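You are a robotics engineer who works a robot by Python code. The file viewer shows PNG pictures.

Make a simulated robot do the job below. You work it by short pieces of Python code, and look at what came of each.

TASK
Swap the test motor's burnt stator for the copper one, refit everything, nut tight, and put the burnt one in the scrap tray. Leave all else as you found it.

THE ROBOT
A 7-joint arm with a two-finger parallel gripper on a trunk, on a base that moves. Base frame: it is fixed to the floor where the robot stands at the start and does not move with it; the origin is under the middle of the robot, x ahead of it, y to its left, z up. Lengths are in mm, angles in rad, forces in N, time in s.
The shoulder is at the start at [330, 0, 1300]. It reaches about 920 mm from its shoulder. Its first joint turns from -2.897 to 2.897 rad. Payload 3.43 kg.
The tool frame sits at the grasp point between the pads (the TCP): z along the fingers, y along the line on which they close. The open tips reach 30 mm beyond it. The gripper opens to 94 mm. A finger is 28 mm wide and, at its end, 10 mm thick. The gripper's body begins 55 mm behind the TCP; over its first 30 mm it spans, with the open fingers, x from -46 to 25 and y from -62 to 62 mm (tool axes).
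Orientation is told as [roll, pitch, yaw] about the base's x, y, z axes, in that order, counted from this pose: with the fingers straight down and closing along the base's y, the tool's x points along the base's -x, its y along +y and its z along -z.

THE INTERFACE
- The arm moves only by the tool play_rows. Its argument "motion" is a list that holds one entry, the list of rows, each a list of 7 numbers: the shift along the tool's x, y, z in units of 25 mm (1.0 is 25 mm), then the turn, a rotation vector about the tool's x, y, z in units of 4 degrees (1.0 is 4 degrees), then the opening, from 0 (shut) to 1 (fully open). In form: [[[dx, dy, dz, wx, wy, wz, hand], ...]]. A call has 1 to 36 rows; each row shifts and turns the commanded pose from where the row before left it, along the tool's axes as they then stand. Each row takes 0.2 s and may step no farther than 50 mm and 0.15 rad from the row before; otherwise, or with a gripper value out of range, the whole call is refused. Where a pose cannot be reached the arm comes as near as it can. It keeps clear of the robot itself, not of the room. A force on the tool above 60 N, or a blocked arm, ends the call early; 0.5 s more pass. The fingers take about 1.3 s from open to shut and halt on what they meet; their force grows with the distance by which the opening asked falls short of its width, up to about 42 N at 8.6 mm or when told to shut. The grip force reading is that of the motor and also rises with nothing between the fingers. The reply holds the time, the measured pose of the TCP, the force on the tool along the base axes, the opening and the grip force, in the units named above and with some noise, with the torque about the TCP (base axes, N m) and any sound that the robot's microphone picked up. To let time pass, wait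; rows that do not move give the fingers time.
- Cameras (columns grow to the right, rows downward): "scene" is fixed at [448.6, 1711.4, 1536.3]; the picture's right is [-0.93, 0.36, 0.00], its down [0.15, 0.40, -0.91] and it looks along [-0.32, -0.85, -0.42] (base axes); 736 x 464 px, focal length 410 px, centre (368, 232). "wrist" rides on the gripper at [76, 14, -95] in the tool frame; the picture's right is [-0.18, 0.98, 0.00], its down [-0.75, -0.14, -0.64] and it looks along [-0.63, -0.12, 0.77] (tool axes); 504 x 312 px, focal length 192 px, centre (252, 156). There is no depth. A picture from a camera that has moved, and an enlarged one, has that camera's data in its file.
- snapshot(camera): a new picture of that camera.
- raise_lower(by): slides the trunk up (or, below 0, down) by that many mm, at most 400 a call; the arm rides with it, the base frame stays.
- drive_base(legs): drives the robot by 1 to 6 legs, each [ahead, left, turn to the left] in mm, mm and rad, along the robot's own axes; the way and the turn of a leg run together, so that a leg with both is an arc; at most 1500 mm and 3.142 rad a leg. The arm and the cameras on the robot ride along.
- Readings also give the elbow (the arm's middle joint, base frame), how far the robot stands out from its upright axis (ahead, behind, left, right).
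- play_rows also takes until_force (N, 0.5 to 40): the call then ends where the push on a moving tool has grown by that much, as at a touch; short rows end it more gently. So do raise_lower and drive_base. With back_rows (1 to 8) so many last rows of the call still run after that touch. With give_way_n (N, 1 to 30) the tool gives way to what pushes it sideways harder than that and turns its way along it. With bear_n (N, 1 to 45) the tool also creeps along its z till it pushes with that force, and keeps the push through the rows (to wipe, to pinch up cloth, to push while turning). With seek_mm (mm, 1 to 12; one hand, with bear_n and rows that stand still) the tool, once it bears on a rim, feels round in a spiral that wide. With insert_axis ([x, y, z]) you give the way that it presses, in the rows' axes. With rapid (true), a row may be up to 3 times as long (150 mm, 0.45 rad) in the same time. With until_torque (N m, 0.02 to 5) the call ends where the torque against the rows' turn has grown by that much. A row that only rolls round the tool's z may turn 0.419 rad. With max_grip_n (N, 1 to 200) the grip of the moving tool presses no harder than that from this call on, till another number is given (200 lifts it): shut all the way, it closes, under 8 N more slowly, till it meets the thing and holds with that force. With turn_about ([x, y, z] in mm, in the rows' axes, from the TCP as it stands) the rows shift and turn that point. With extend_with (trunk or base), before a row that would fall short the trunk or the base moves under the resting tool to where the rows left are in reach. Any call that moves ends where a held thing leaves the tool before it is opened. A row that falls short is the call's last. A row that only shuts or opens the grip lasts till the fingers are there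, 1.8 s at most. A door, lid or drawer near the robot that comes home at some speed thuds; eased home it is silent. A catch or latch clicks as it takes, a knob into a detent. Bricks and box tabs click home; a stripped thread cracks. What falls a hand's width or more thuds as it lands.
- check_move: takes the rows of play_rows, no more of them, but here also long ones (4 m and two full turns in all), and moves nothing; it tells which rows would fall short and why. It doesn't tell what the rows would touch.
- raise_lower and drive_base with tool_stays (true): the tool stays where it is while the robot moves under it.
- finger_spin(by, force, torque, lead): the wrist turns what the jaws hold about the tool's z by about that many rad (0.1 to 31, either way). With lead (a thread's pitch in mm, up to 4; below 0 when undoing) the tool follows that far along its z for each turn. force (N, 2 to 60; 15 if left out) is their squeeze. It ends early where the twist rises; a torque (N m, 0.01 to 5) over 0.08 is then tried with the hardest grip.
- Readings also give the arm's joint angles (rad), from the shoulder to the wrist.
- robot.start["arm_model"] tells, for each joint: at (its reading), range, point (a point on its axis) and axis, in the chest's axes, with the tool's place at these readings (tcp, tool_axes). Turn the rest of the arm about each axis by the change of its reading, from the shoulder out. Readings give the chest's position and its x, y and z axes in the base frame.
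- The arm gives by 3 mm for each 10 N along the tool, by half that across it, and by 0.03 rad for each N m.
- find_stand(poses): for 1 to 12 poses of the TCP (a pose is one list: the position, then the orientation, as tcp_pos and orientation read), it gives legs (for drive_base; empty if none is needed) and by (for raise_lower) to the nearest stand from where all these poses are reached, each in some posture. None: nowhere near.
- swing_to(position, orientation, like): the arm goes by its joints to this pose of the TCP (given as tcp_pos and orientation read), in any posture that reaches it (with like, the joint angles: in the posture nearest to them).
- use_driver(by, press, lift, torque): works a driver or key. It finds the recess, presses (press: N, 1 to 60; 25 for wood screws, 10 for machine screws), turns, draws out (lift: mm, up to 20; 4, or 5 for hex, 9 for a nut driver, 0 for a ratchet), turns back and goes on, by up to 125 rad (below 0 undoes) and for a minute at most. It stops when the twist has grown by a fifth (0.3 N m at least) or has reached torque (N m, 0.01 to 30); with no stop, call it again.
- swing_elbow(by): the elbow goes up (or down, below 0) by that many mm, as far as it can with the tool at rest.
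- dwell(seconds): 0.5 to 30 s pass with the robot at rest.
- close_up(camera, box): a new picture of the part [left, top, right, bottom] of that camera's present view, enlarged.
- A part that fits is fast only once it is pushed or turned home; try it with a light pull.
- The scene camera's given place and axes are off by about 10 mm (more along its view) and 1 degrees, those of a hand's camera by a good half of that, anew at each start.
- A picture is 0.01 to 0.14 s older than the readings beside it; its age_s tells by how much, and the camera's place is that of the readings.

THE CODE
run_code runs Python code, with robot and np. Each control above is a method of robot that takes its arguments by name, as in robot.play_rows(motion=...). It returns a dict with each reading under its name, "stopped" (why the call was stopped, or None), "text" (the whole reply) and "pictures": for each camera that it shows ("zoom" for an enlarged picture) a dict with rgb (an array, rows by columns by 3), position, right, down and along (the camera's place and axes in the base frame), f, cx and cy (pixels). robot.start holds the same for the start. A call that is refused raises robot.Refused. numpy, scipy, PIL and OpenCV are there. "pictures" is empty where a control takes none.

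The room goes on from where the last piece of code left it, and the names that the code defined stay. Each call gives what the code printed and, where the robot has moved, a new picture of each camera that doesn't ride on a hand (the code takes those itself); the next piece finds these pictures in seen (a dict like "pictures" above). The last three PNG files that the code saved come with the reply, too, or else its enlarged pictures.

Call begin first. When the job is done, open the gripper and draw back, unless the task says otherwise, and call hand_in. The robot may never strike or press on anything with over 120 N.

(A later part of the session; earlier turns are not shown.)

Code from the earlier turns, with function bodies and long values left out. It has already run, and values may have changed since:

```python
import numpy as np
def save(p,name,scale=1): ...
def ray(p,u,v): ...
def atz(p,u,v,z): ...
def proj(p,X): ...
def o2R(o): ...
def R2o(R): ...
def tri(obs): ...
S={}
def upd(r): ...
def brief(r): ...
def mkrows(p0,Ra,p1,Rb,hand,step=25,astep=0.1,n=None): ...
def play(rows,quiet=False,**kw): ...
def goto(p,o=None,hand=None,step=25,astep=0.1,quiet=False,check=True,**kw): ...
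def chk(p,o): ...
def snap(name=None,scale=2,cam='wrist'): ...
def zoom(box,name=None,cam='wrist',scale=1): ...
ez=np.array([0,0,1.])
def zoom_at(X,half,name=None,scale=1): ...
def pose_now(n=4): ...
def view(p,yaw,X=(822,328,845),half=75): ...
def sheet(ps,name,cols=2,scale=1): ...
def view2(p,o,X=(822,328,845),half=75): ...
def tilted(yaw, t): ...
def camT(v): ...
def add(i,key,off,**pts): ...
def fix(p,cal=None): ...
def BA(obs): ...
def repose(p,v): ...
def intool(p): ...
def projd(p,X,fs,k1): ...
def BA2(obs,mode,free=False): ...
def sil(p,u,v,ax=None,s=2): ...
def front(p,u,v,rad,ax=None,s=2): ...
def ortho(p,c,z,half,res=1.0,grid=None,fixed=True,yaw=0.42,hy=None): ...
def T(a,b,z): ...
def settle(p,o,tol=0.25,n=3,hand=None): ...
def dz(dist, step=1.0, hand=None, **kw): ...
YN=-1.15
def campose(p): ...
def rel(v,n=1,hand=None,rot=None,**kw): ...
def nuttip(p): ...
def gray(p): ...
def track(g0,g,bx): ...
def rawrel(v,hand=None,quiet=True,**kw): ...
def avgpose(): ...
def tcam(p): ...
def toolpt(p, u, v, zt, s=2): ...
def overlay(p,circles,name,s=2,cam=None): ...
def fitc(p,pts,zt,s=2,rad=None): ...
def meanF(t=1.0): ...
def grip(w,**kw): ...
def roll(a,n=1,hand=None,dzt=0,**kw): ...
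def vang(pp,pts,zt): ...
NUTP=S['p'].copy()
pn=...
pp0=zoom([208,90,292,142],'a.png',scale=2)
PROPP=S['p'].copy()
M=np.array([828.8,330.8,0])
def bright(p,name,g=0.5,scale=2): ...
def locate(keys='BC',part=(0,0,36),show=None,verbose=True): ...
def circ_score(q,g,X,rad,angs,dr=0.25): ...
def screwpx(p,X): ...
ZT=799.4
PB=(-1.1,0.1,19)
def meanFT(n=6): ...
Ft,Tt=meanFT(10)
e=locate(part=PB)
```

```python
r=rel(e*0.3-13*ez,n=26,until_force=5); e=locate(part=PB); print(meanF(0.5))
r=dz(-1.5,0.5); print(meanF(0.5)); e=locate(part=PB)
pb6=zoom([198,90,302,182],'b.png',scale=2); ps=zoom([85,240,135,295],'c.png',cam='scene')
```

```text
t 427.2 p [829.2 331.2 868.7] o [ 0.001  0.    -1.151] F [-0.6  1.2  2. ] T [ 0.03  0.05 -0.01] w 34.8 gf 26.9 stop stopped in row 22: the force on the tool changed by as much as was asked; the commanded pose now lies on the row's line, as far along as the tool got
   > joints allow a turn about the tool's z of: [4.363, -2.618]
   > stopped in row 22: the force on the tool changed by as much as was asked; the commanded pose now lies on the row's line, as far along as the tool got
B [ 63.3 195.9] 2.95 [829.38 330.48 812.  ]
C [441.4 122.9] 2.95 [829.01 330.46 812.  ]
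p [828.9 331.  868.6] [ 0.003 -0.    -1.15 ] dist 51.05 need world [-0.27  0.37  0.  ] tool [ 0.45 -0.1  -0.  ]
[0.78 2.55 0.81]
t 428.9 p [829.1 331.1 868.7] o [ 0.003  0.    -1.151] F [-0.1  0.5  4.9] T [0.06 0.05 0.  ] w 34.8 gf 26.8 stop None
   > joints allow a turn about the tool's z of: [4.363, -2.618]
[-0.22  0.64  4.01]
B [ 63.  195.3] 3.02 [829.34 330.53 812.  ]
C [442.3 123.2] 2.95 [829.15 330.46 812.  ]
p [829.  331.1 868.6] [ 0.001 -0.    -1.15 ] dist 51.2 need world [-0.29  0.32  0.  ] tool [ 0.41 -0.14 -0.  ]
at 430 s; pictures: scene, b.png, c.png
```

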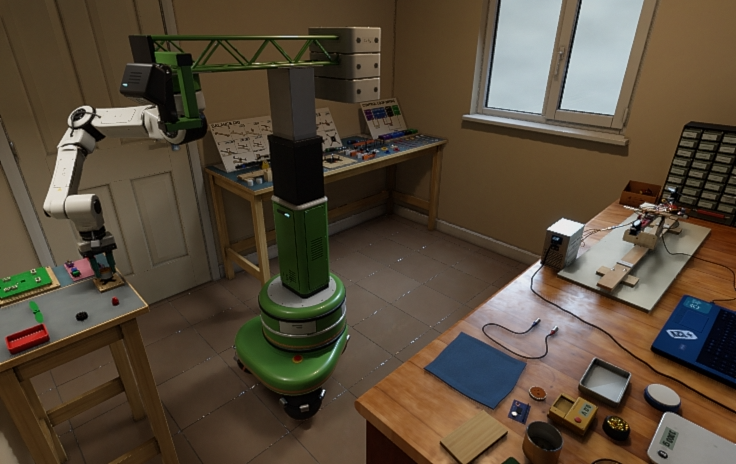

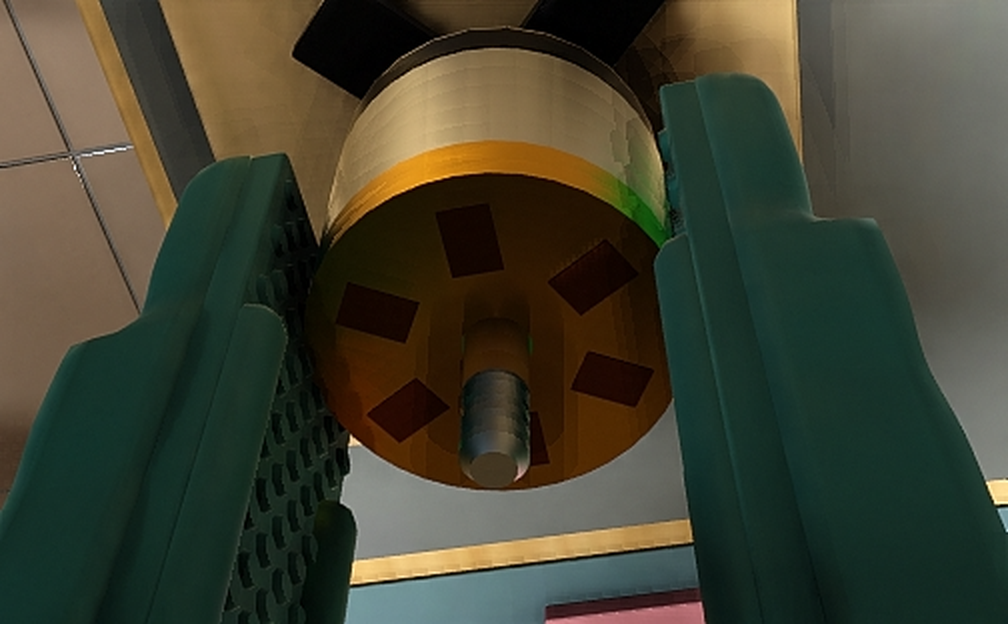

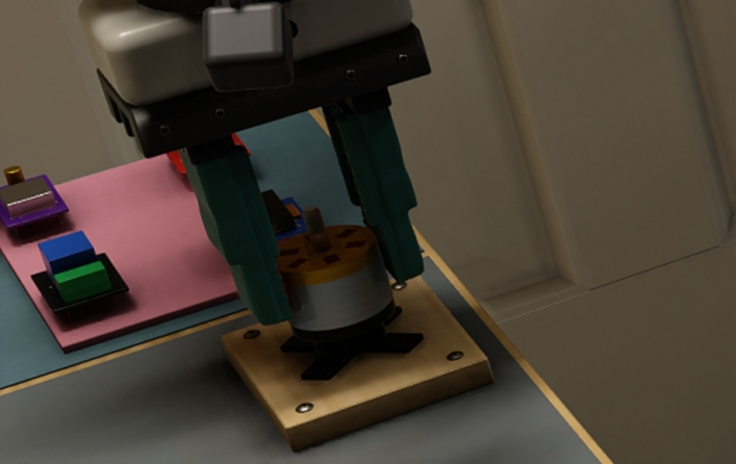

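```python
dz(1.3,0.7,quiet=True); grip(48); dz(58,10,quiet=True)
goto(PROPP+[0,0,95],[0,0,YN],hand=28/94,quiet=True)
goto(PROPP+[0,0,18],[0,0,YN],step=12,quiet=True,until_force=4); print(avgpose()); h=S['p'][2]
p=zoom([208,80,292,142]); bright(p,'a.png',0.6)
```

```text
t 431.5 p [829.4 331.1 868.4] o [ 0.001 -0.001 -1.151] F [-0.4  0.1  0.5] T [-0.02  0.01 -0.04] w 47.9 gf 0.0 stop None
   > mean force: [-0.02, 0.23, 0.4]
   > joints allow a turn about the tool's z of: [4.363, -2.618]
(array([1002.46195172,  432.350022  ,  846.84001867]), array([-0.00146284, -0.00260282, -1.1501471 ]))
at 440 s; pictures: scene, a.png
```

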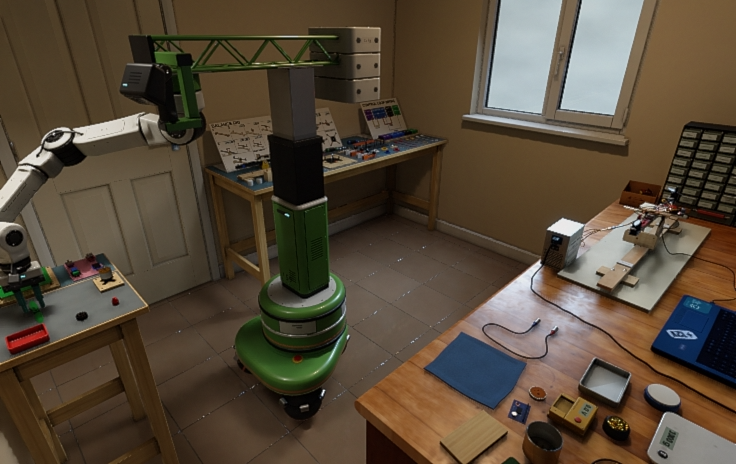

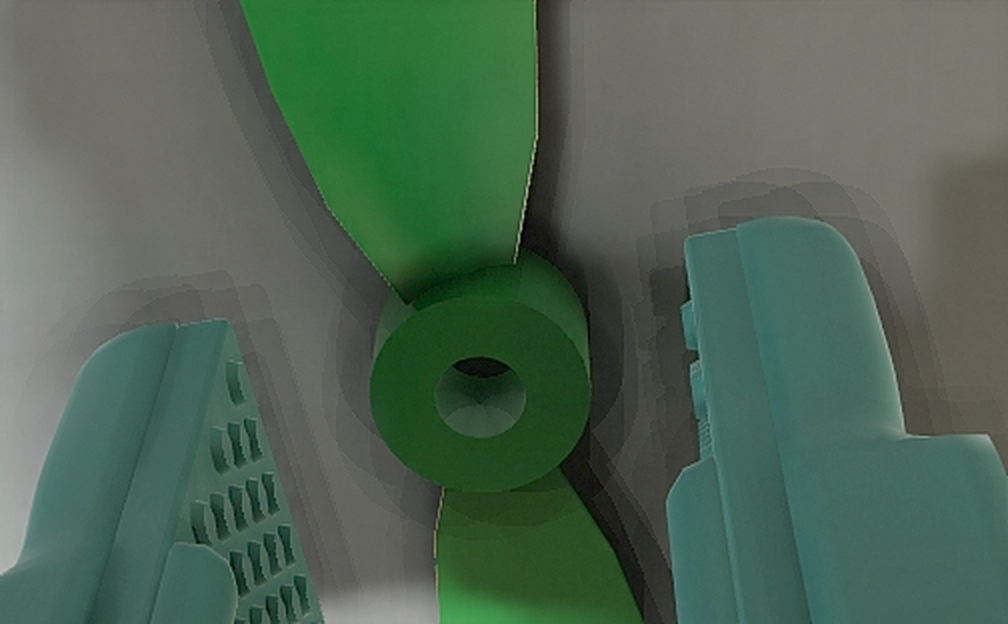

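```python
c,e=fitc(p,[(436,397),(526,396),(481,357),(481,438)],h-ZT-9.8); print(c, fitc(p,[(370,390),(589,390),(485,294),(480,492)],h-ZT-9.8))
r=rel(S['R']@np.array([c[0],c[1],0])+(831.7-h)*ez,n=8,until_force=3); print(avgpose()); hP=S['p'][2]
p=zoom([208,90,292,142]); overlay(bright(p,'a.png',0.6),[([0,0,hP-ZT-9.8],3.2)],'a.png')
```

```text
[ 0.72 -0.95  3.17] (array([ 0.86, -1.03,  7.73]), array([-0.04, -0.04,  0.04,  0.04]))
t 442.2 p [1001.3  431.7  833.2] o [-0.001 -0.003 -1.152] F [-0.2 -0.5  0.4] T [0.01 0.01 0.  ] w 28.6 gf 0.0 stop None
   > joints allow a turn about the tool's z of: [4.014, -1.92]
(array([1001.17930252,  432.48712482,  832.43302556]), array([ 0.00001204, -0.00283962, -1.15138955]))
at 443 s; pictures: scene, a.png
```

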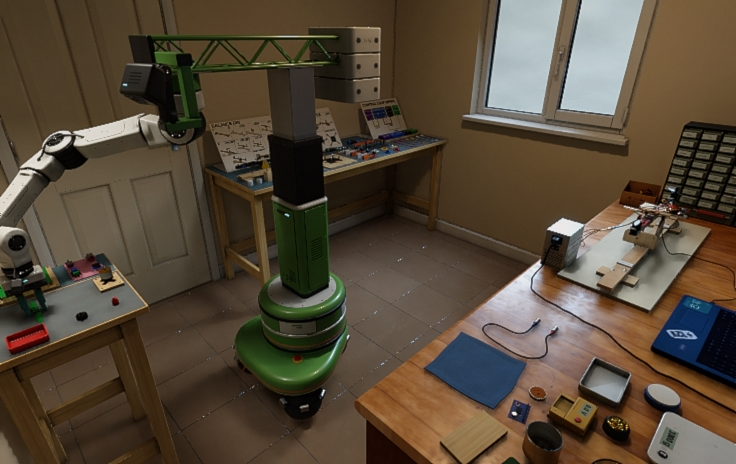

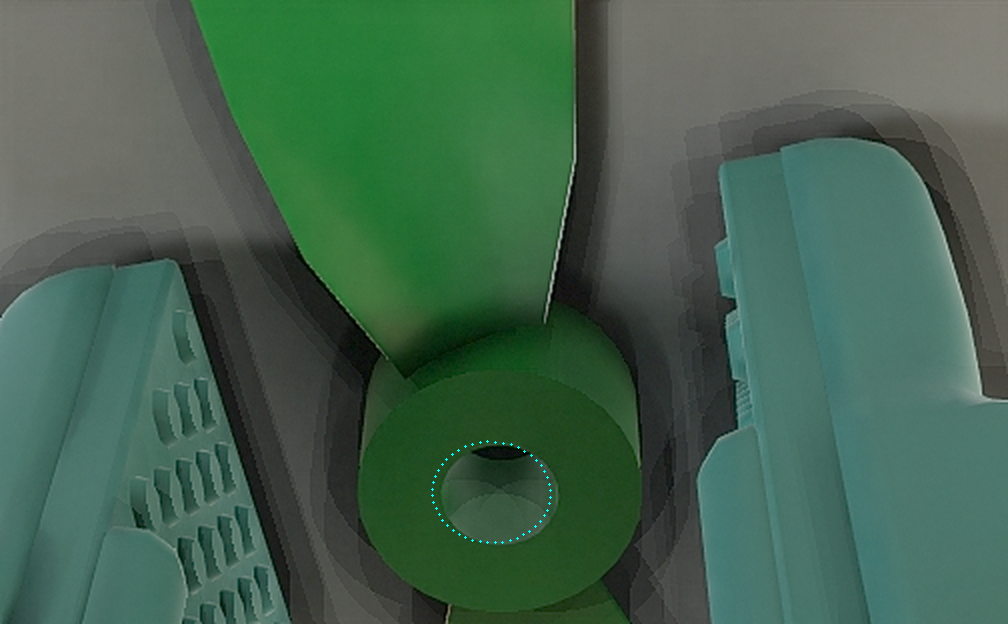

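```python
grip(0,max_grip_n=15); pp4=zoom([208,90,292,142]); bright(pp4,'a.png',0.6)
dz(10,2,quiet=True); dz(85,12,quiet=True)
goto(M+[0,0,928],[0,0,YN],step=15,quiet=True)
dz(-12,3,until_force=3,quiet=True)
e=locate(part=(-0.3,0,33),show='c.png')
pp5=zoom([208,90,292,142]); bright(pp5,'b.png',0.6)
```

```text
t 444.6 p [1001.8  432.1  833. ] o [ 0.003  0.    -1.151] F [0.3 0.1 1. ] T [ 0.   -0.01  0.05] w 15.0 gf 12.1 stop None
   > mean force: [0.05, -0.13, 0.4]
   > joints allow a turn about the tool's z of: [4.014, -1.92]
B [ 64.7 183.7] 2.81 [827.52 330.51 812.  ]
C [423.3 112.1] 2.95 [827.56 330.69 812.  ]
p [830.3 330.2 917.1] [-0.006  0.002 -1.149] dist 51.5 need world [-2.63  0.66  0.  ] tool [ 1.67 -2.13  0.02]
at 453 s; pictures: scene, a.png, c.png, b.png
```

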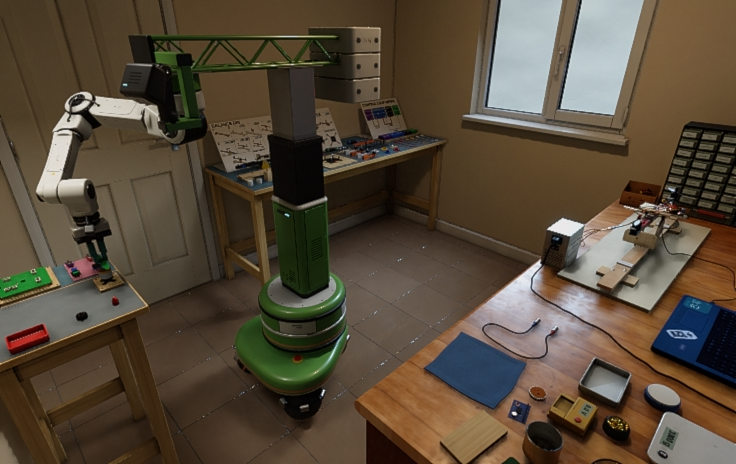

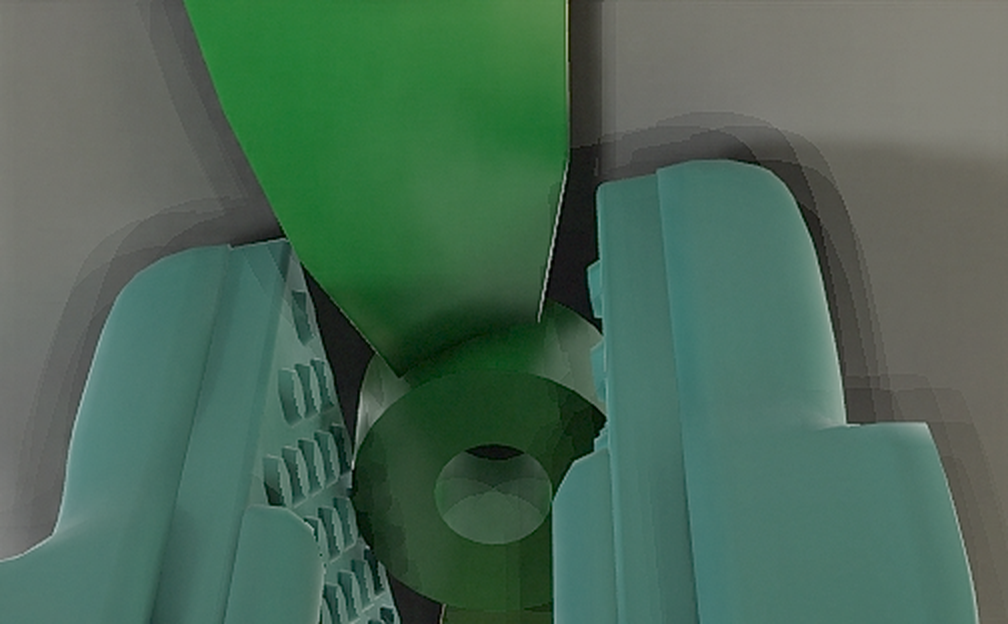

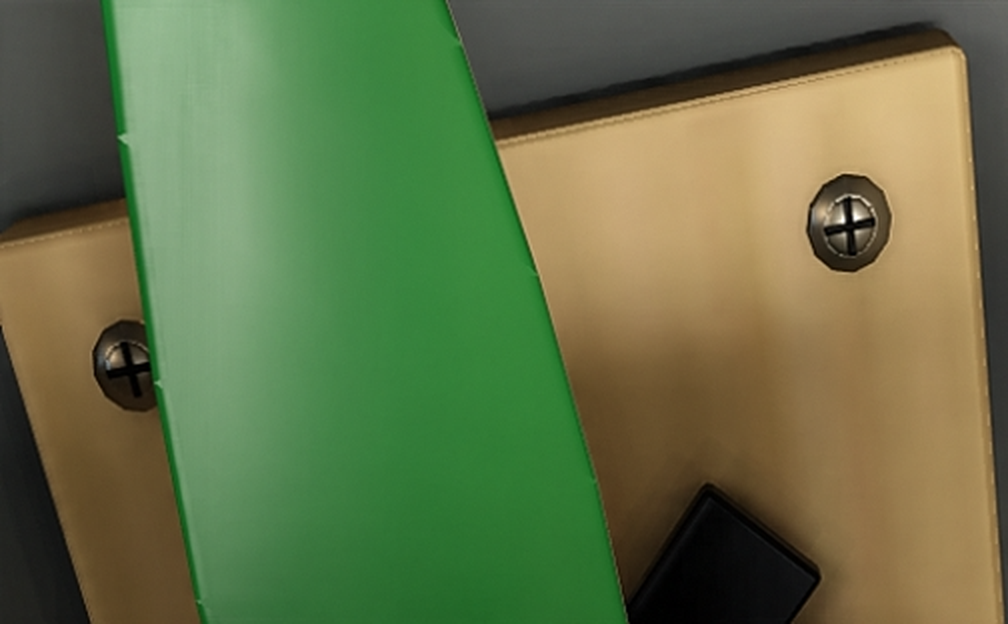

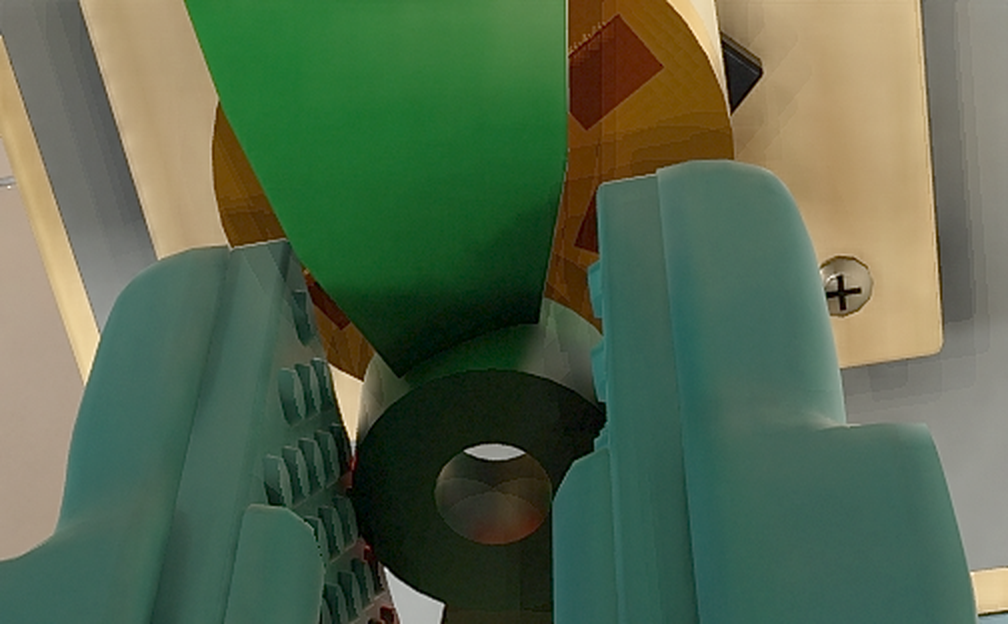

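```python
PP=(-0.2,0.05,33)
r=rel(e*0.8-3*ez,n=4,until_force=3,quiet=True); print(r['stopped']); e=locate(part=PP)
r=rel(e*0.7-2.5*ez,n=4,until_force=3,quiet=True); print(r['stopped']); e=locate(part=PP)
r=rel(e*0.6-2*ez,n=4,until_force=3,quiet=True); print(r['stopped']); e=locate(part=PP)
if np.linalg.norm(e)<0.9:
    r=rel(e*0.4-9*ez,n=15,until_force=3); e=locate(part=PP)
pp5=zoom([208,90,292,142]); bright(pp5,'b.png',0.6); ps=zoom([85,240,135,295],'c.png',cam='scene')
```

```text
None
B [ 71.  188.8] 2.6 [828.26 330.48 812.  ]
C [433.2 117.2] 3.03 [828.77 330.77 812.  ]
p [828.4 331.5 913.8] [-0.005  0.002 -1.15 ] dist 51.98 need world [ 0.13 -0.73  0.  ] tool [-0.72 -0.18 -0.  ]
None
B [ 60.9 195.5] 2.73 [827.47 330.07 812.  ]
C [421.8 123.4] 2.95 [827.73 330.36 812.  ]
p [828.  330.7 910.6] [-0.005  0.002 -1.15 ] dist 51.76 need world [-0.32 -0.32  0.  ] tool [-0.16 -0.42  0.  ]
None
B [ 67.3 189.9] 2.73 [828.29 330.89 812.  ]
C [430.  118.1] 2.95 [828.48 331.1  812.  ]
p [827.9 330.9 909. ] [-0.005  0.002 -1.149] dist 51.66 need world [0.55 0.28 0.  ] tool [ 0.03  0.62 -0.  ]
t 460.9 p [828.7 330.9 900.8] o [-0.005  0.002 -1.149] F [ 0.1  0.  -0.2] T [ 0.04 -0.02  0.03] w 15.0 gf 12.3 stop None
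   > joints allow a turn about the tool's z of: [4.189, -2.443]
B [ 71.3 189.8] 3.05 [828.86 330.89 812.  ]
C [434.  118.6] 2.95 [828.48 330.86 812.  ]
p [828.9 331.3 901.1] [-0.006  0.002 -1.149] dist 51.03 need world [-0.18 -0.19  0.  ] tool [-0.1  -0.24  0.  ]
at 461 s; pictures: scene, b.png, c.png
```

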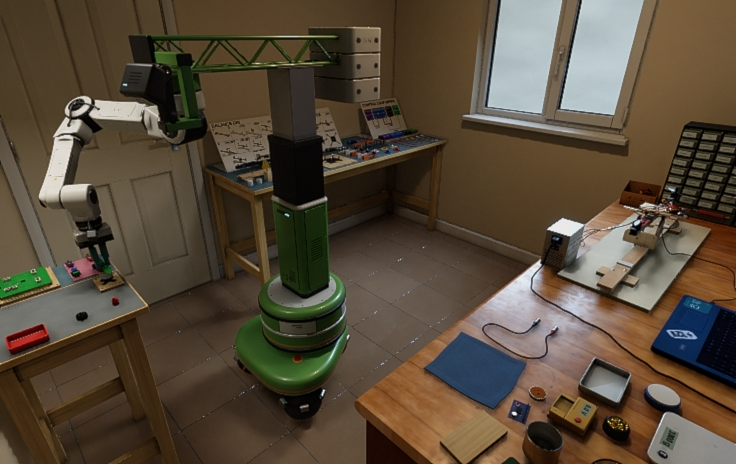

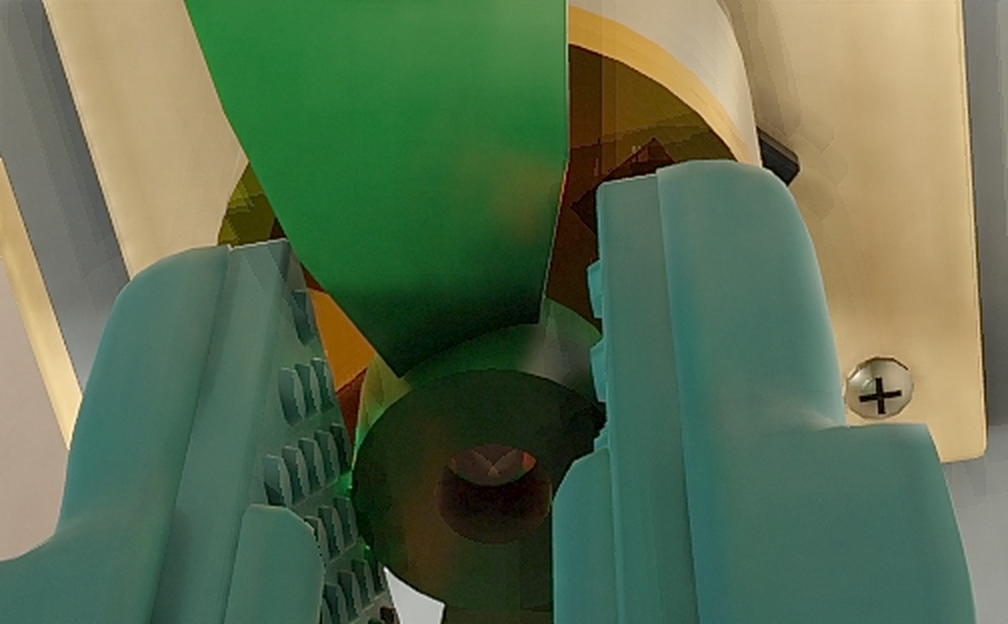

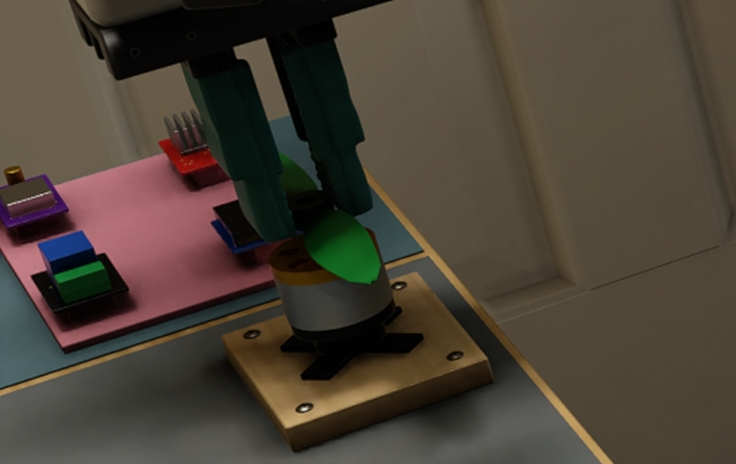

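```python
r=rel(e*0.4-17*ez,n=30,until_force=4); e=locate(part=PP); print(meanF(0.5))
pp6=zoom([208,90,292,142]); bright(pp6,'b.png',0.6); ps=zoom([85,240,135,295],'c.png',cam='scene')
```

```text
t 463.9 p [827.9 331.3 896.6] o [-0.005  0.002 -1.149] F [0.1 0.7 1.7] T [-0.03  0.04 -0.04] w 15.0 gf 12.1 stop stopped in row 10: the force on the tool changed by as much as was asked; the commanded pose now lies on the row's line, as far along as the tool got
   > joints allow a turn about the tool's z of: [4.189, -2.443]
   > stopped in row 10: the force on the tool changed by as much as was asked; the commanded pose now lies on the row's line, as far along as the tool got
B [ 67.4 201.8] 2.88 [828.35 330.2  812.  ]
C [435.5 129.2] 2.95 [828.59 330.52 812.  ]
p [828.6 330.6 896.8] [-0.006  0.002 -1.149] dist 51.75 need world [-0.05 -0.09  0.  ] tool [-0.06 -0.09  0.  ]
[-0.26 -0.38  1.04]
at 465 s; pictures: scene, b.png, c.png
```

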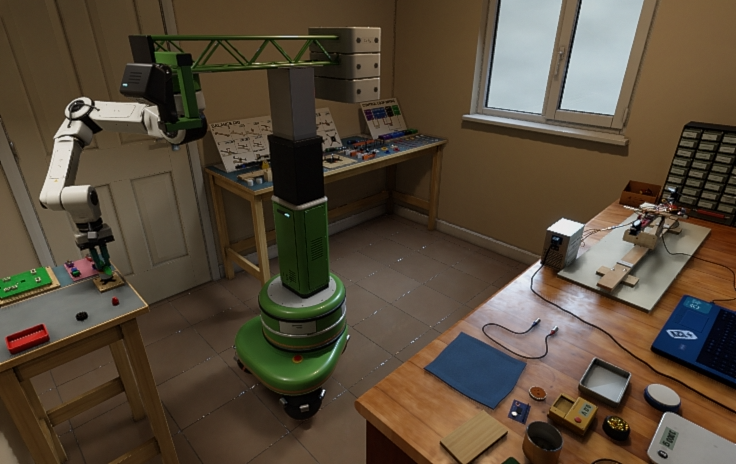

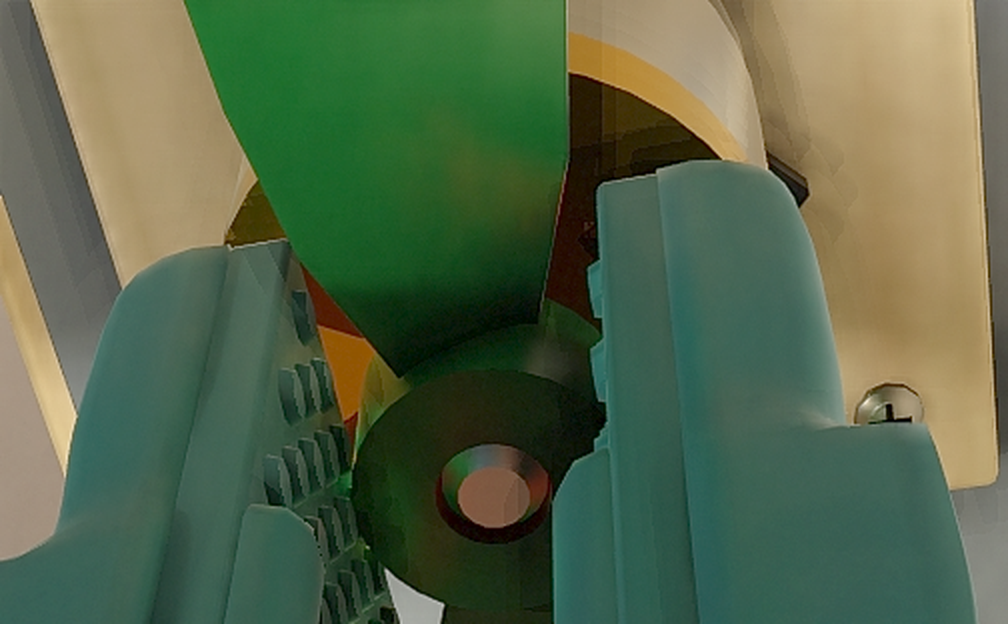

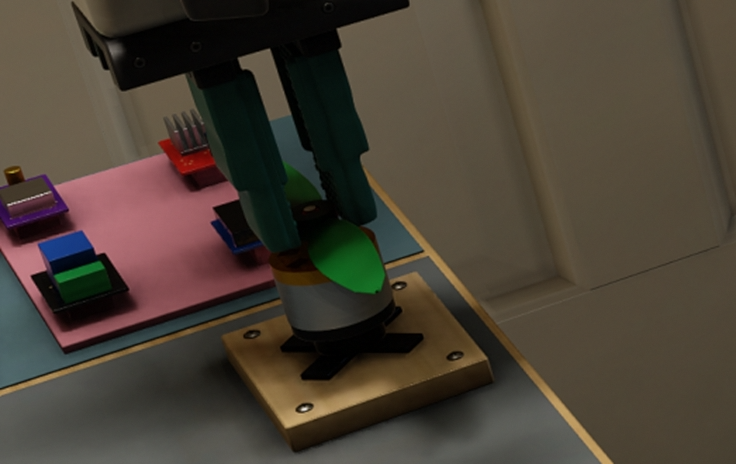

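```python
def wiggle(load=1.3,amp=0.5,dirs=((-1,0),(0,1),(1,0),(0,-1),(-0.7,0.7),(0.7,-0.7))):
    dz(-load,0.5,quiet=True); F=meanF(0.5); print('load',F,S['p'])
    if F[2]<1.5: return True
    for a,b in dirs:
        play([[a*amp/2/25,b*amp/2/25,0,0,0,0,0]]*2,quiet=True); F=meanF(0.7); print((a,b),(S['R'].T@F).round(2),S['p'])
        ok=F[2]<1.3
        play([[-a*amp/2/25,-b*amp/2/25,0,0,0,0,0]]*2,quiet=True)
        if ok: return True
    return False
ok=wiggle(); print(ok)
if ok:
    r=dz(-12,0.5,until_force=4); e=locate(part=PP); print(meanF(0.5))
pp6=zoom([208,90,292,142]); bright(pp6,'b.png',0.6); ps=zoom([85,240,135,295],'c.png',cam='scene')
```

```text
load [-0.25 -0.23  1.01] [828.  331.4 896.6]
True
t 469.6 p [829.2 330.8 888.4] o [-0.005  0.002 -1.149] F [-0.3 -0.1  1.2] T [ 0.01 -0.01  0.01] w 15.0 gf 12.6 stop stopped in row 16: the force on the tool changed by as much as was asked; the commanded pose now lies on the row's line, as far along as the tool got
   > joints allow a turn about the tool's z of: [4.189, -2.618]
   > stopped in row 16: the force on the tool changed by as much as was asked; the commanded pose now lies on the row's line, as far along as the tool got
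B [ 64.7 192.7] 2.98 [828.95 330.49 812.  ]
C [433.1 121.1] 3.03 [828.74 330.46 812.  ]
p [828.8 330.7 887.8] [-0.006  0.004 -1.151] dist 51.19 need world [ 0.17 -0.14  0.  ] tool [-0.2   0.09 -0.  ]
[0.26 2.68 1.15]
at 471 s; pictures: scene, b.png, c.png
```

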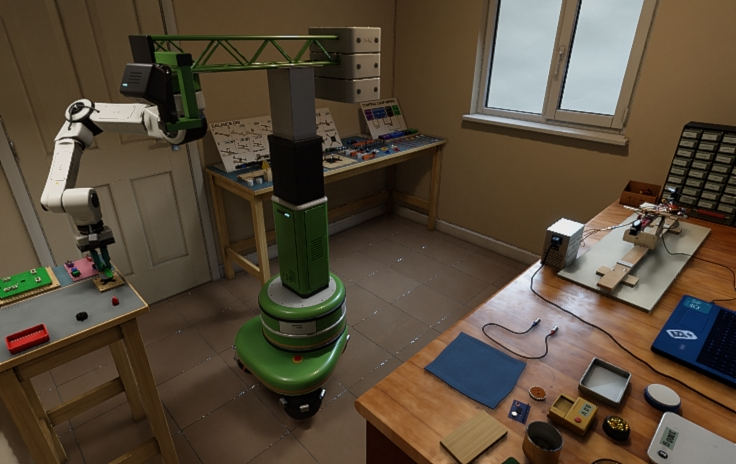

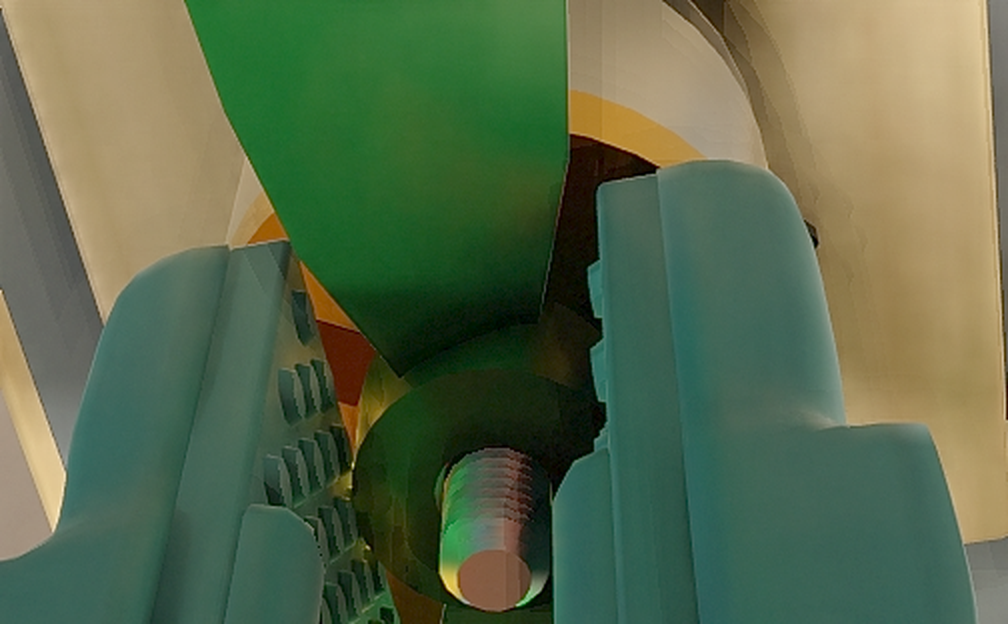

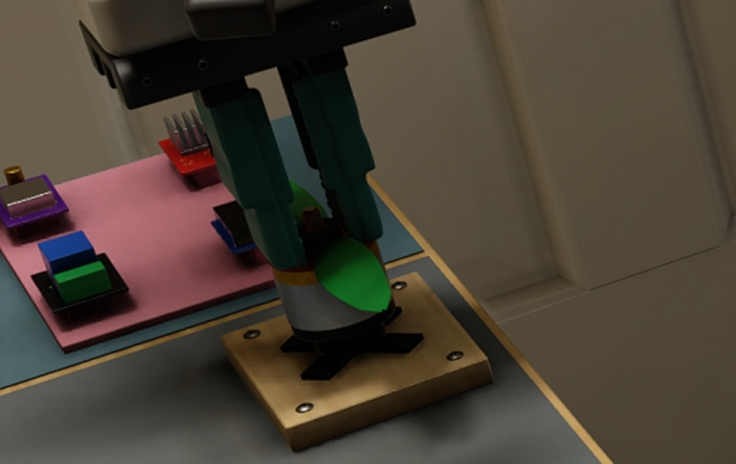

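```python
r=dz(-2.5,0.5); print(meanF(0.5)); e=locate(part=PP)
dz(0.8,0.8,quiet=True); grip(30.4)
pp7=zoom([208,90,292,142]); sheet([bright(pp0,'a.png',0.6),bright(pp7,'a.png',0.6)],'a.png',scale=1.5)
ps=zoom([85,240,135,295],'c.png',cam='scene')
```

```text
t 471.8 p [829.1 330.8 888.3] o [-0.005  0.003 -1.15 ] F [0.8 1.8 6.8] T [ 0.03 -0.06  0.03] w 15.0 gf 12.3 stop None
   > joints allow a turn about the tool's z of: [4.363, -2.618]
[0.85 1.64 6.59]
B [ 64.4 192.4] 2.96 [828.95 330.47 812.  ]
C [432.6 120.7] 2.94 [828.64 330.42 812.  ]
p [828.7 330.8 887.8] [-0.005  0.003 -1.151] dist 51.09 need world [ 0.21 -0.26  0.  ] tool [-0.32  0.08 -0.  ]
t 474.5 p [829.4 330.8 888. ] o [-0.007  0.001 -1.15 ] F [ 0.2 -0.6  0.7] T [0.   0.   0.03] w 30.4 gf 0.1 stop None
   > mean force: [0.03, 0.35, 0.72]
   > joints allow a turn about the tool's z of: [4.189, -2.618]
at 475 s; pictures: scene, a.png, c.png
```

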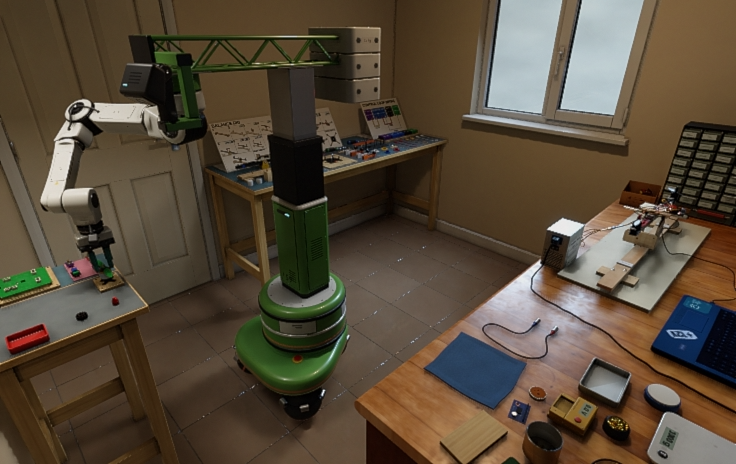

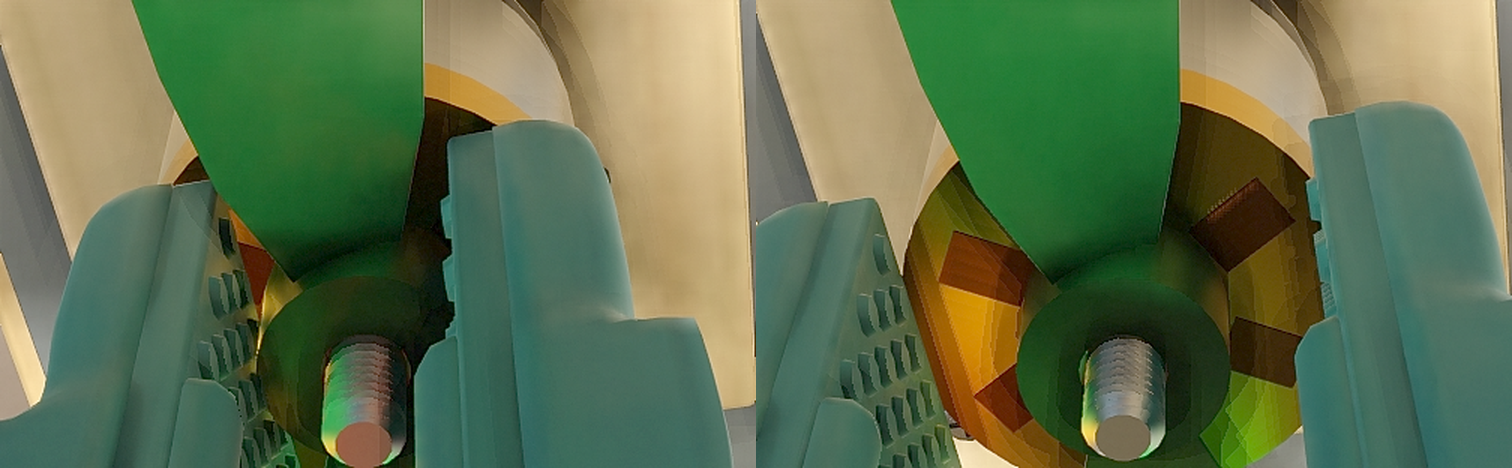

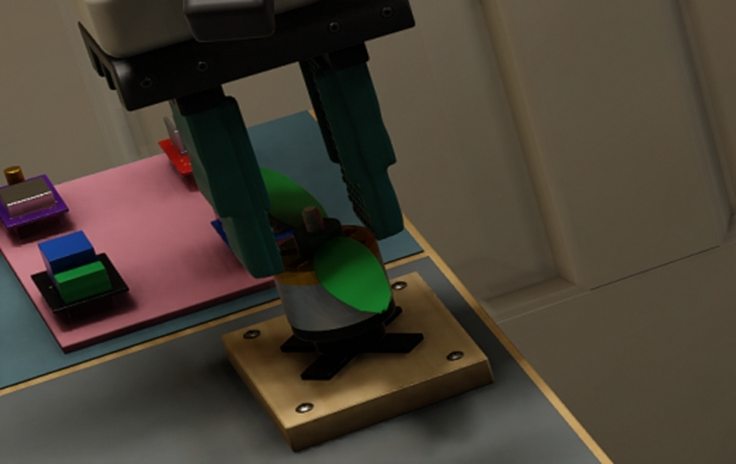

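```python
dz(42,10,quiet=True)
goto(NUTP+[0,0,95],[0,0,YN],quiet=True)
goto(NUTP+[0,0,12],[0,0,YN],step=12,quiet=True,until_force=4); print(avgpose()); h=S['p'][2]
p=zoom([208,90,292,142]); overlay(bright(p,'a.png',0.7),[([0,0,h-ZT-11.4],9.3)],'a.png')
print('ref',fitc(pn,[(315,515),(660,510),(487,367),(370,412),(600,405)],832.6-ZT-11.4))
```

```text
(array([787.521207  , 468.39408319, 844.11626908]), array([ 0.00513503,  0.00378018, -1.15001655]))
ref (array([-0.93, -0.3 ,  9.3 ]), array([ 0.08, -0.03,  0.12, -0.17, -0.  ]))
at 482 s; pictures: scene, a.png
```

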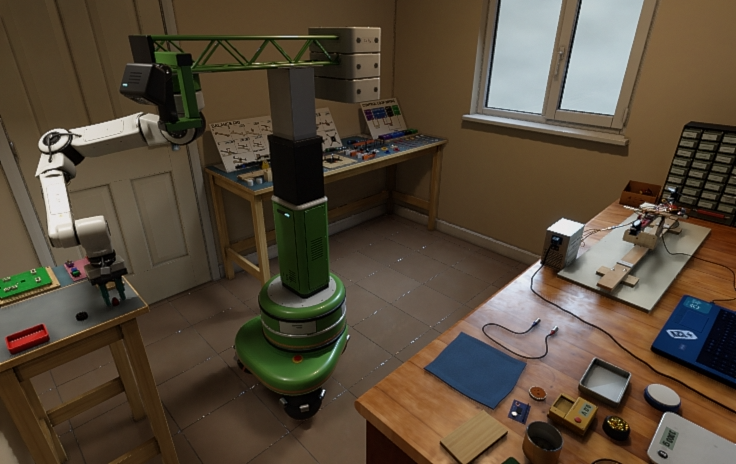

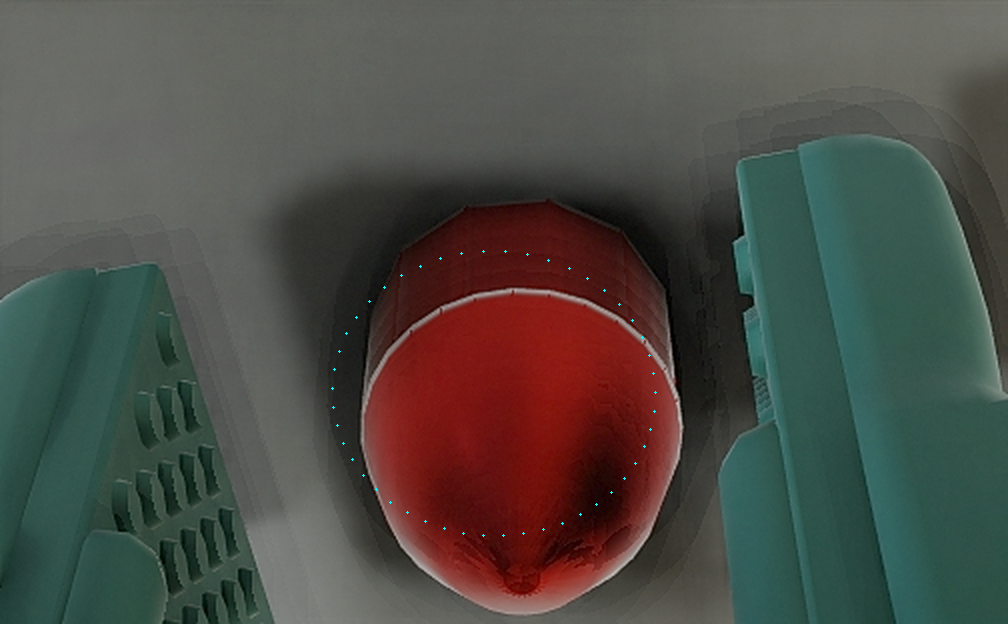

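```python
c,_=fitc(p,[(362,425),(682,425),(515,290),(401,332),(630,326)],h-ZT-11.4); print(c)
r=rel(S['R']@np.array([c[0]+0.3,c[1],0])+(833-h)*ez,n=8,until_force=3); print(avgpose()); h=S['p'][2]
p=zoom([208,90,292,142]); overlay(bright(p,'a.png',0.7),[([0,0,h-ZT-11.4],9.3)],'a.png')
```

```text
[-2.57  1.12  9.34]
t 483.7 p [790.1 466.6 833. ] o [ 0.005  0.004 -1.15 ] F [-0.4 -0.1  0.2] T [ 0.03  0.02 -0.02] w 30.4 gf 0.0 stop None
   > joints allow a turn about the tool's z of: [4.189, -2.967]
(array([790.10773415, 466.02542969, 832.4282617 ]), array([ 0.00518592,  0.00355836, -1.14973795]))
at 484 s; pictures: scene, a.png
```

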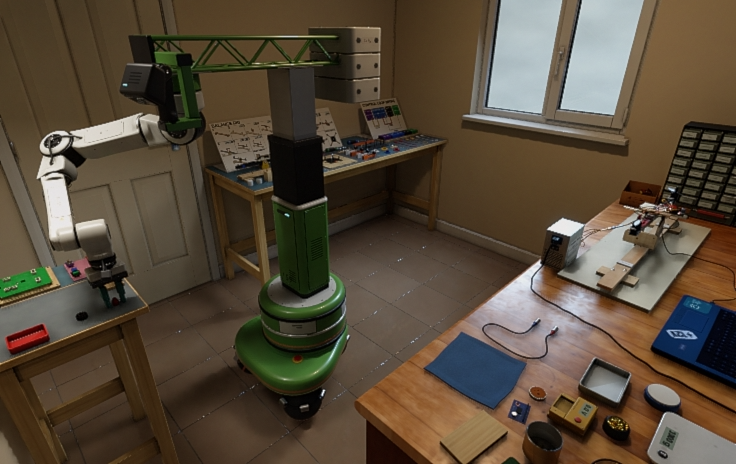

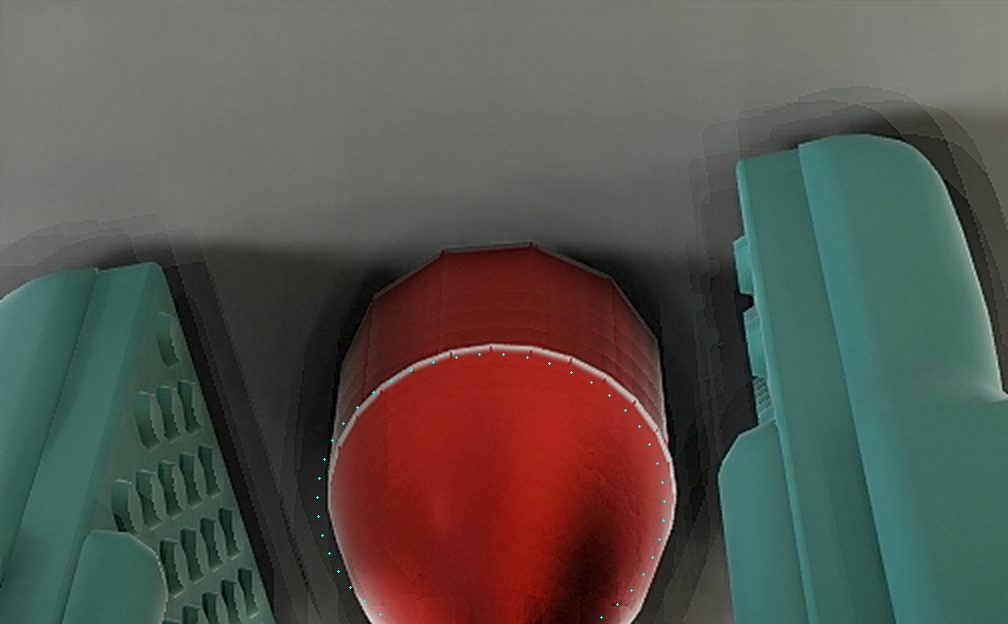

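```python
rawrel([0,0.4,0]); grip(0,max_grip_n=20); print(avgpose()); hN=S['p'][2]
pn4=zoom([208,90,292,142]); bright(pn4,'a.png',0.7)
dz(10,2,quiet=True); dz(85,12,quiet=True)
goto(M+[0,0,928],[0,0,YN],step=15,quiet=True)
dz(-12,3,until_force=3,quiet=True)
PN=(0.2,0.05,33)
e=locate(part=PN)
pn5=zoom([208,90,292,142]); overlay(bright(pn5,'b.png',0.7),[([0,0,hN-ZT-11.4],9.3)],'b.png')
```

```text
t 486.4 p [790.1 466.5 833.5] o [ 0.005  0.004 -1.15 ] F [ 0.1 -0.2 -0.2] T [0.01 0.04 0.01] w 17.4 gf 20.4 stop None
   > mean force: [0.09, -0.07, 0.25]
   > joints allow a turn about the tool's z of: [4.189, -2.967]
(array([789.18498535, 466.53177485, 833.00474661]), array([ 0.00427437,  0.00406892, -1.15005998]))
B [ 65.2 195.1] 3.01 [828.02 330.63 812.  ]
C [422.4 125.1] 2.95 [828.16 330.6  812.  ]
p [827.6 331.4 914.6] [-0.003 -0.002 -1.151] dist 51.52 need world [ 0.63 -0.94  0.  ] tool [-1.12  0.19  0.  ]
at 494 s; pictures: scene, a.png, b.png
```

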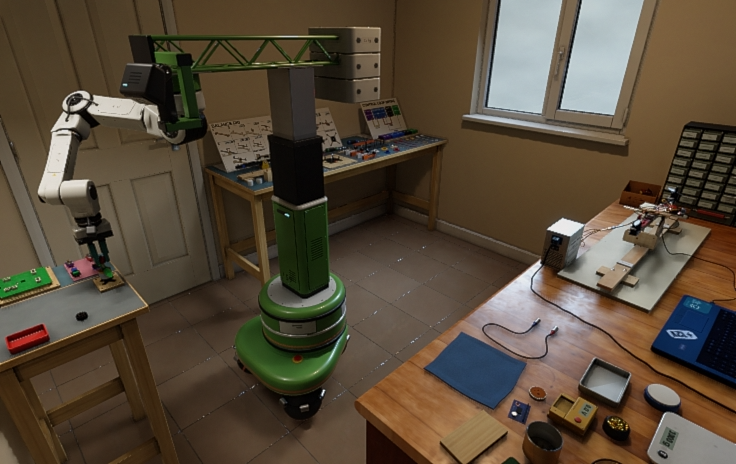

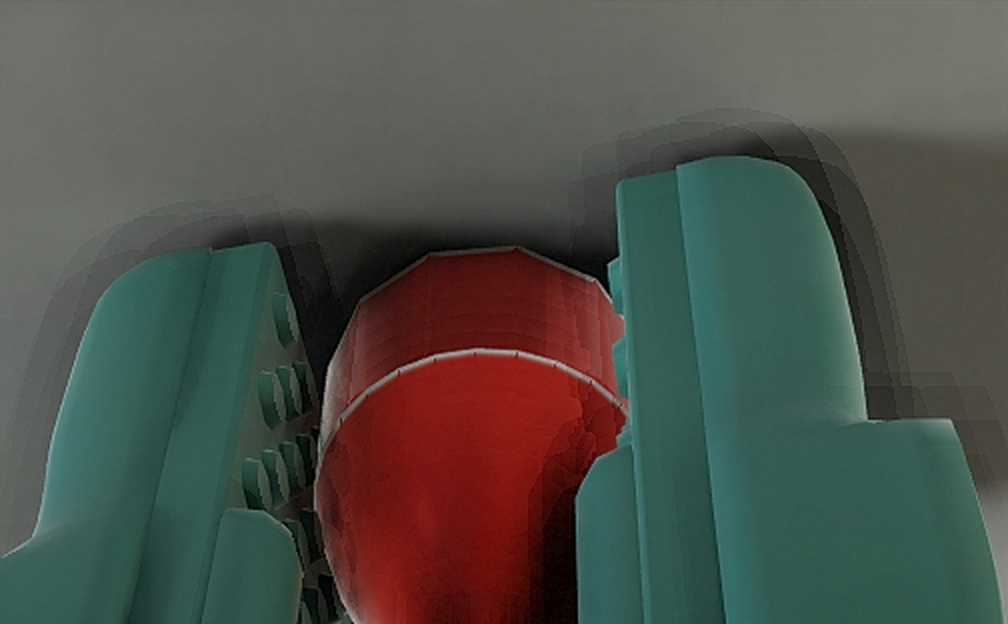

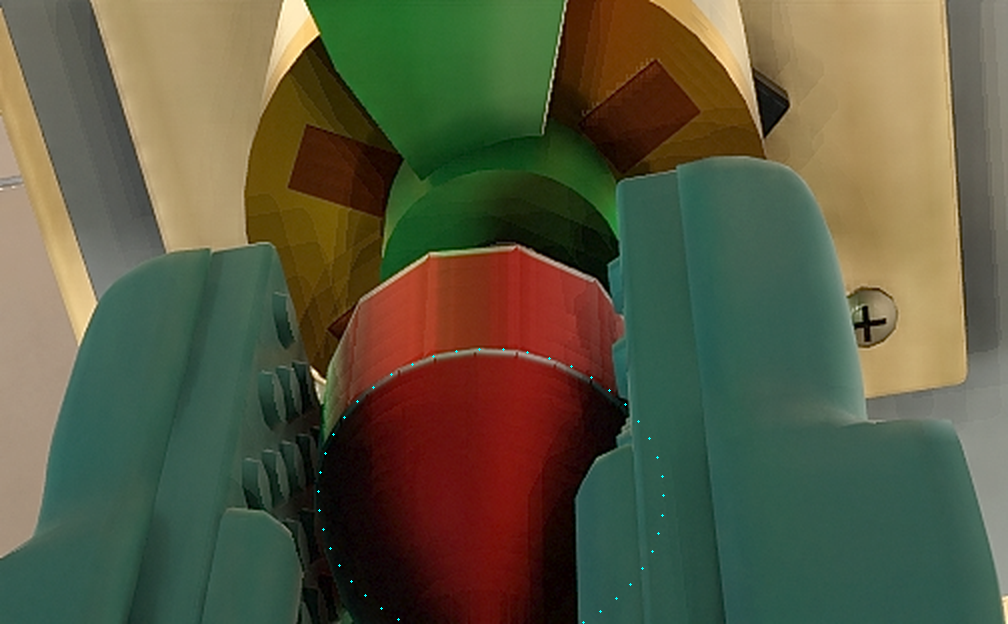

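```python
PN=(-0.2,-0.15,33)
e=locate(part=PN)
r=rel(e*0.7-2.5*ez,n=4,until_force=3,quiet=True); print(r['stopped']); e=locate(part=PN)
r=rel(e*0.6-2.5*ez,n=4,until_force=3,quiet=True); print(r['stopped']); e=locate(part=PN)
if np.linalg.norm(e)<0.9:
    r=rel(e*0.4-12*ez,n=24,until_force=3); e=locate(part=PN)
pn5=zoom([208,90,292,142]); bright(pn5,'b.png',0.6); ps=zoom([85,240,135,295],'c.png',cam='scene')
```

```text
B [ 65.3 195.1] 3.01 [828.02 330.61 812.  ]
C [422.4 125. ] 2.95 [828.16 330.58 812.  ]
p [827.6 331.5 914.6] [-0.003 -0.002 -1.151] dist 51.52 need world [ 0.66 -0.52  0.  ] tool [-0.74  0.39  0.  ]
None
B [ 79.1 200.5] 3.0 [828.97 329.9  812.  ]
C [436.6 129.9] 2.95 [828.91 329.87 812.  ]
p [829.3 330.5 912. ] [-0.002 -0.002 -1.15 ] dist 51.33 need world [-0.3  -0.33  0.  ] tool [-0.18 -0.4   0.  ]
None
B [ 63. 188.] 3.04 [828.57 330.95 812.  ]
C [422.4 117.5] 2.9 [828.45 330.93 812.  ]
p [828.4 332.  909.7] [-0.002 -0.001 -1.15 ] dist 51.28 need world [ 0.25 -0.74  0.  ] tool [-0.78 -0.07  0.  ]
t 501.0 p [830.  330.4 905.1] o [-0.003 -0.003 -1.15 ] F [-0.5 -0.6  0. ] T [-0.04  0.01 -0.04] w 17.3 gf 20.4 stop stopped in row 12: the force on the tool changed by as much as was asked; the commanded pose now lies on the row's line, as far along as the tool got
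   > joints allow a turn about the tool's z of: [4.189, -2.443]
   > stopped in row 12: the force on the tool changed by as much as was asked; the commanded pose now lies on the row's line, as far along as the tool got
B [ 60.3 186.1] 2.98 [828.39 330.66 812.  ]
C [423.3 114.9] 3.03 [828.32 330.64 812.  ]
p [829.  331.  905.5] [-0.003 -0.003 -1.15 ] dist 51.33 need world [-0.57  0.05  0.  ] tool [ 0.28 -0.5   0.  ]
at 501 s; pictures: scene, b.png, c.png
```

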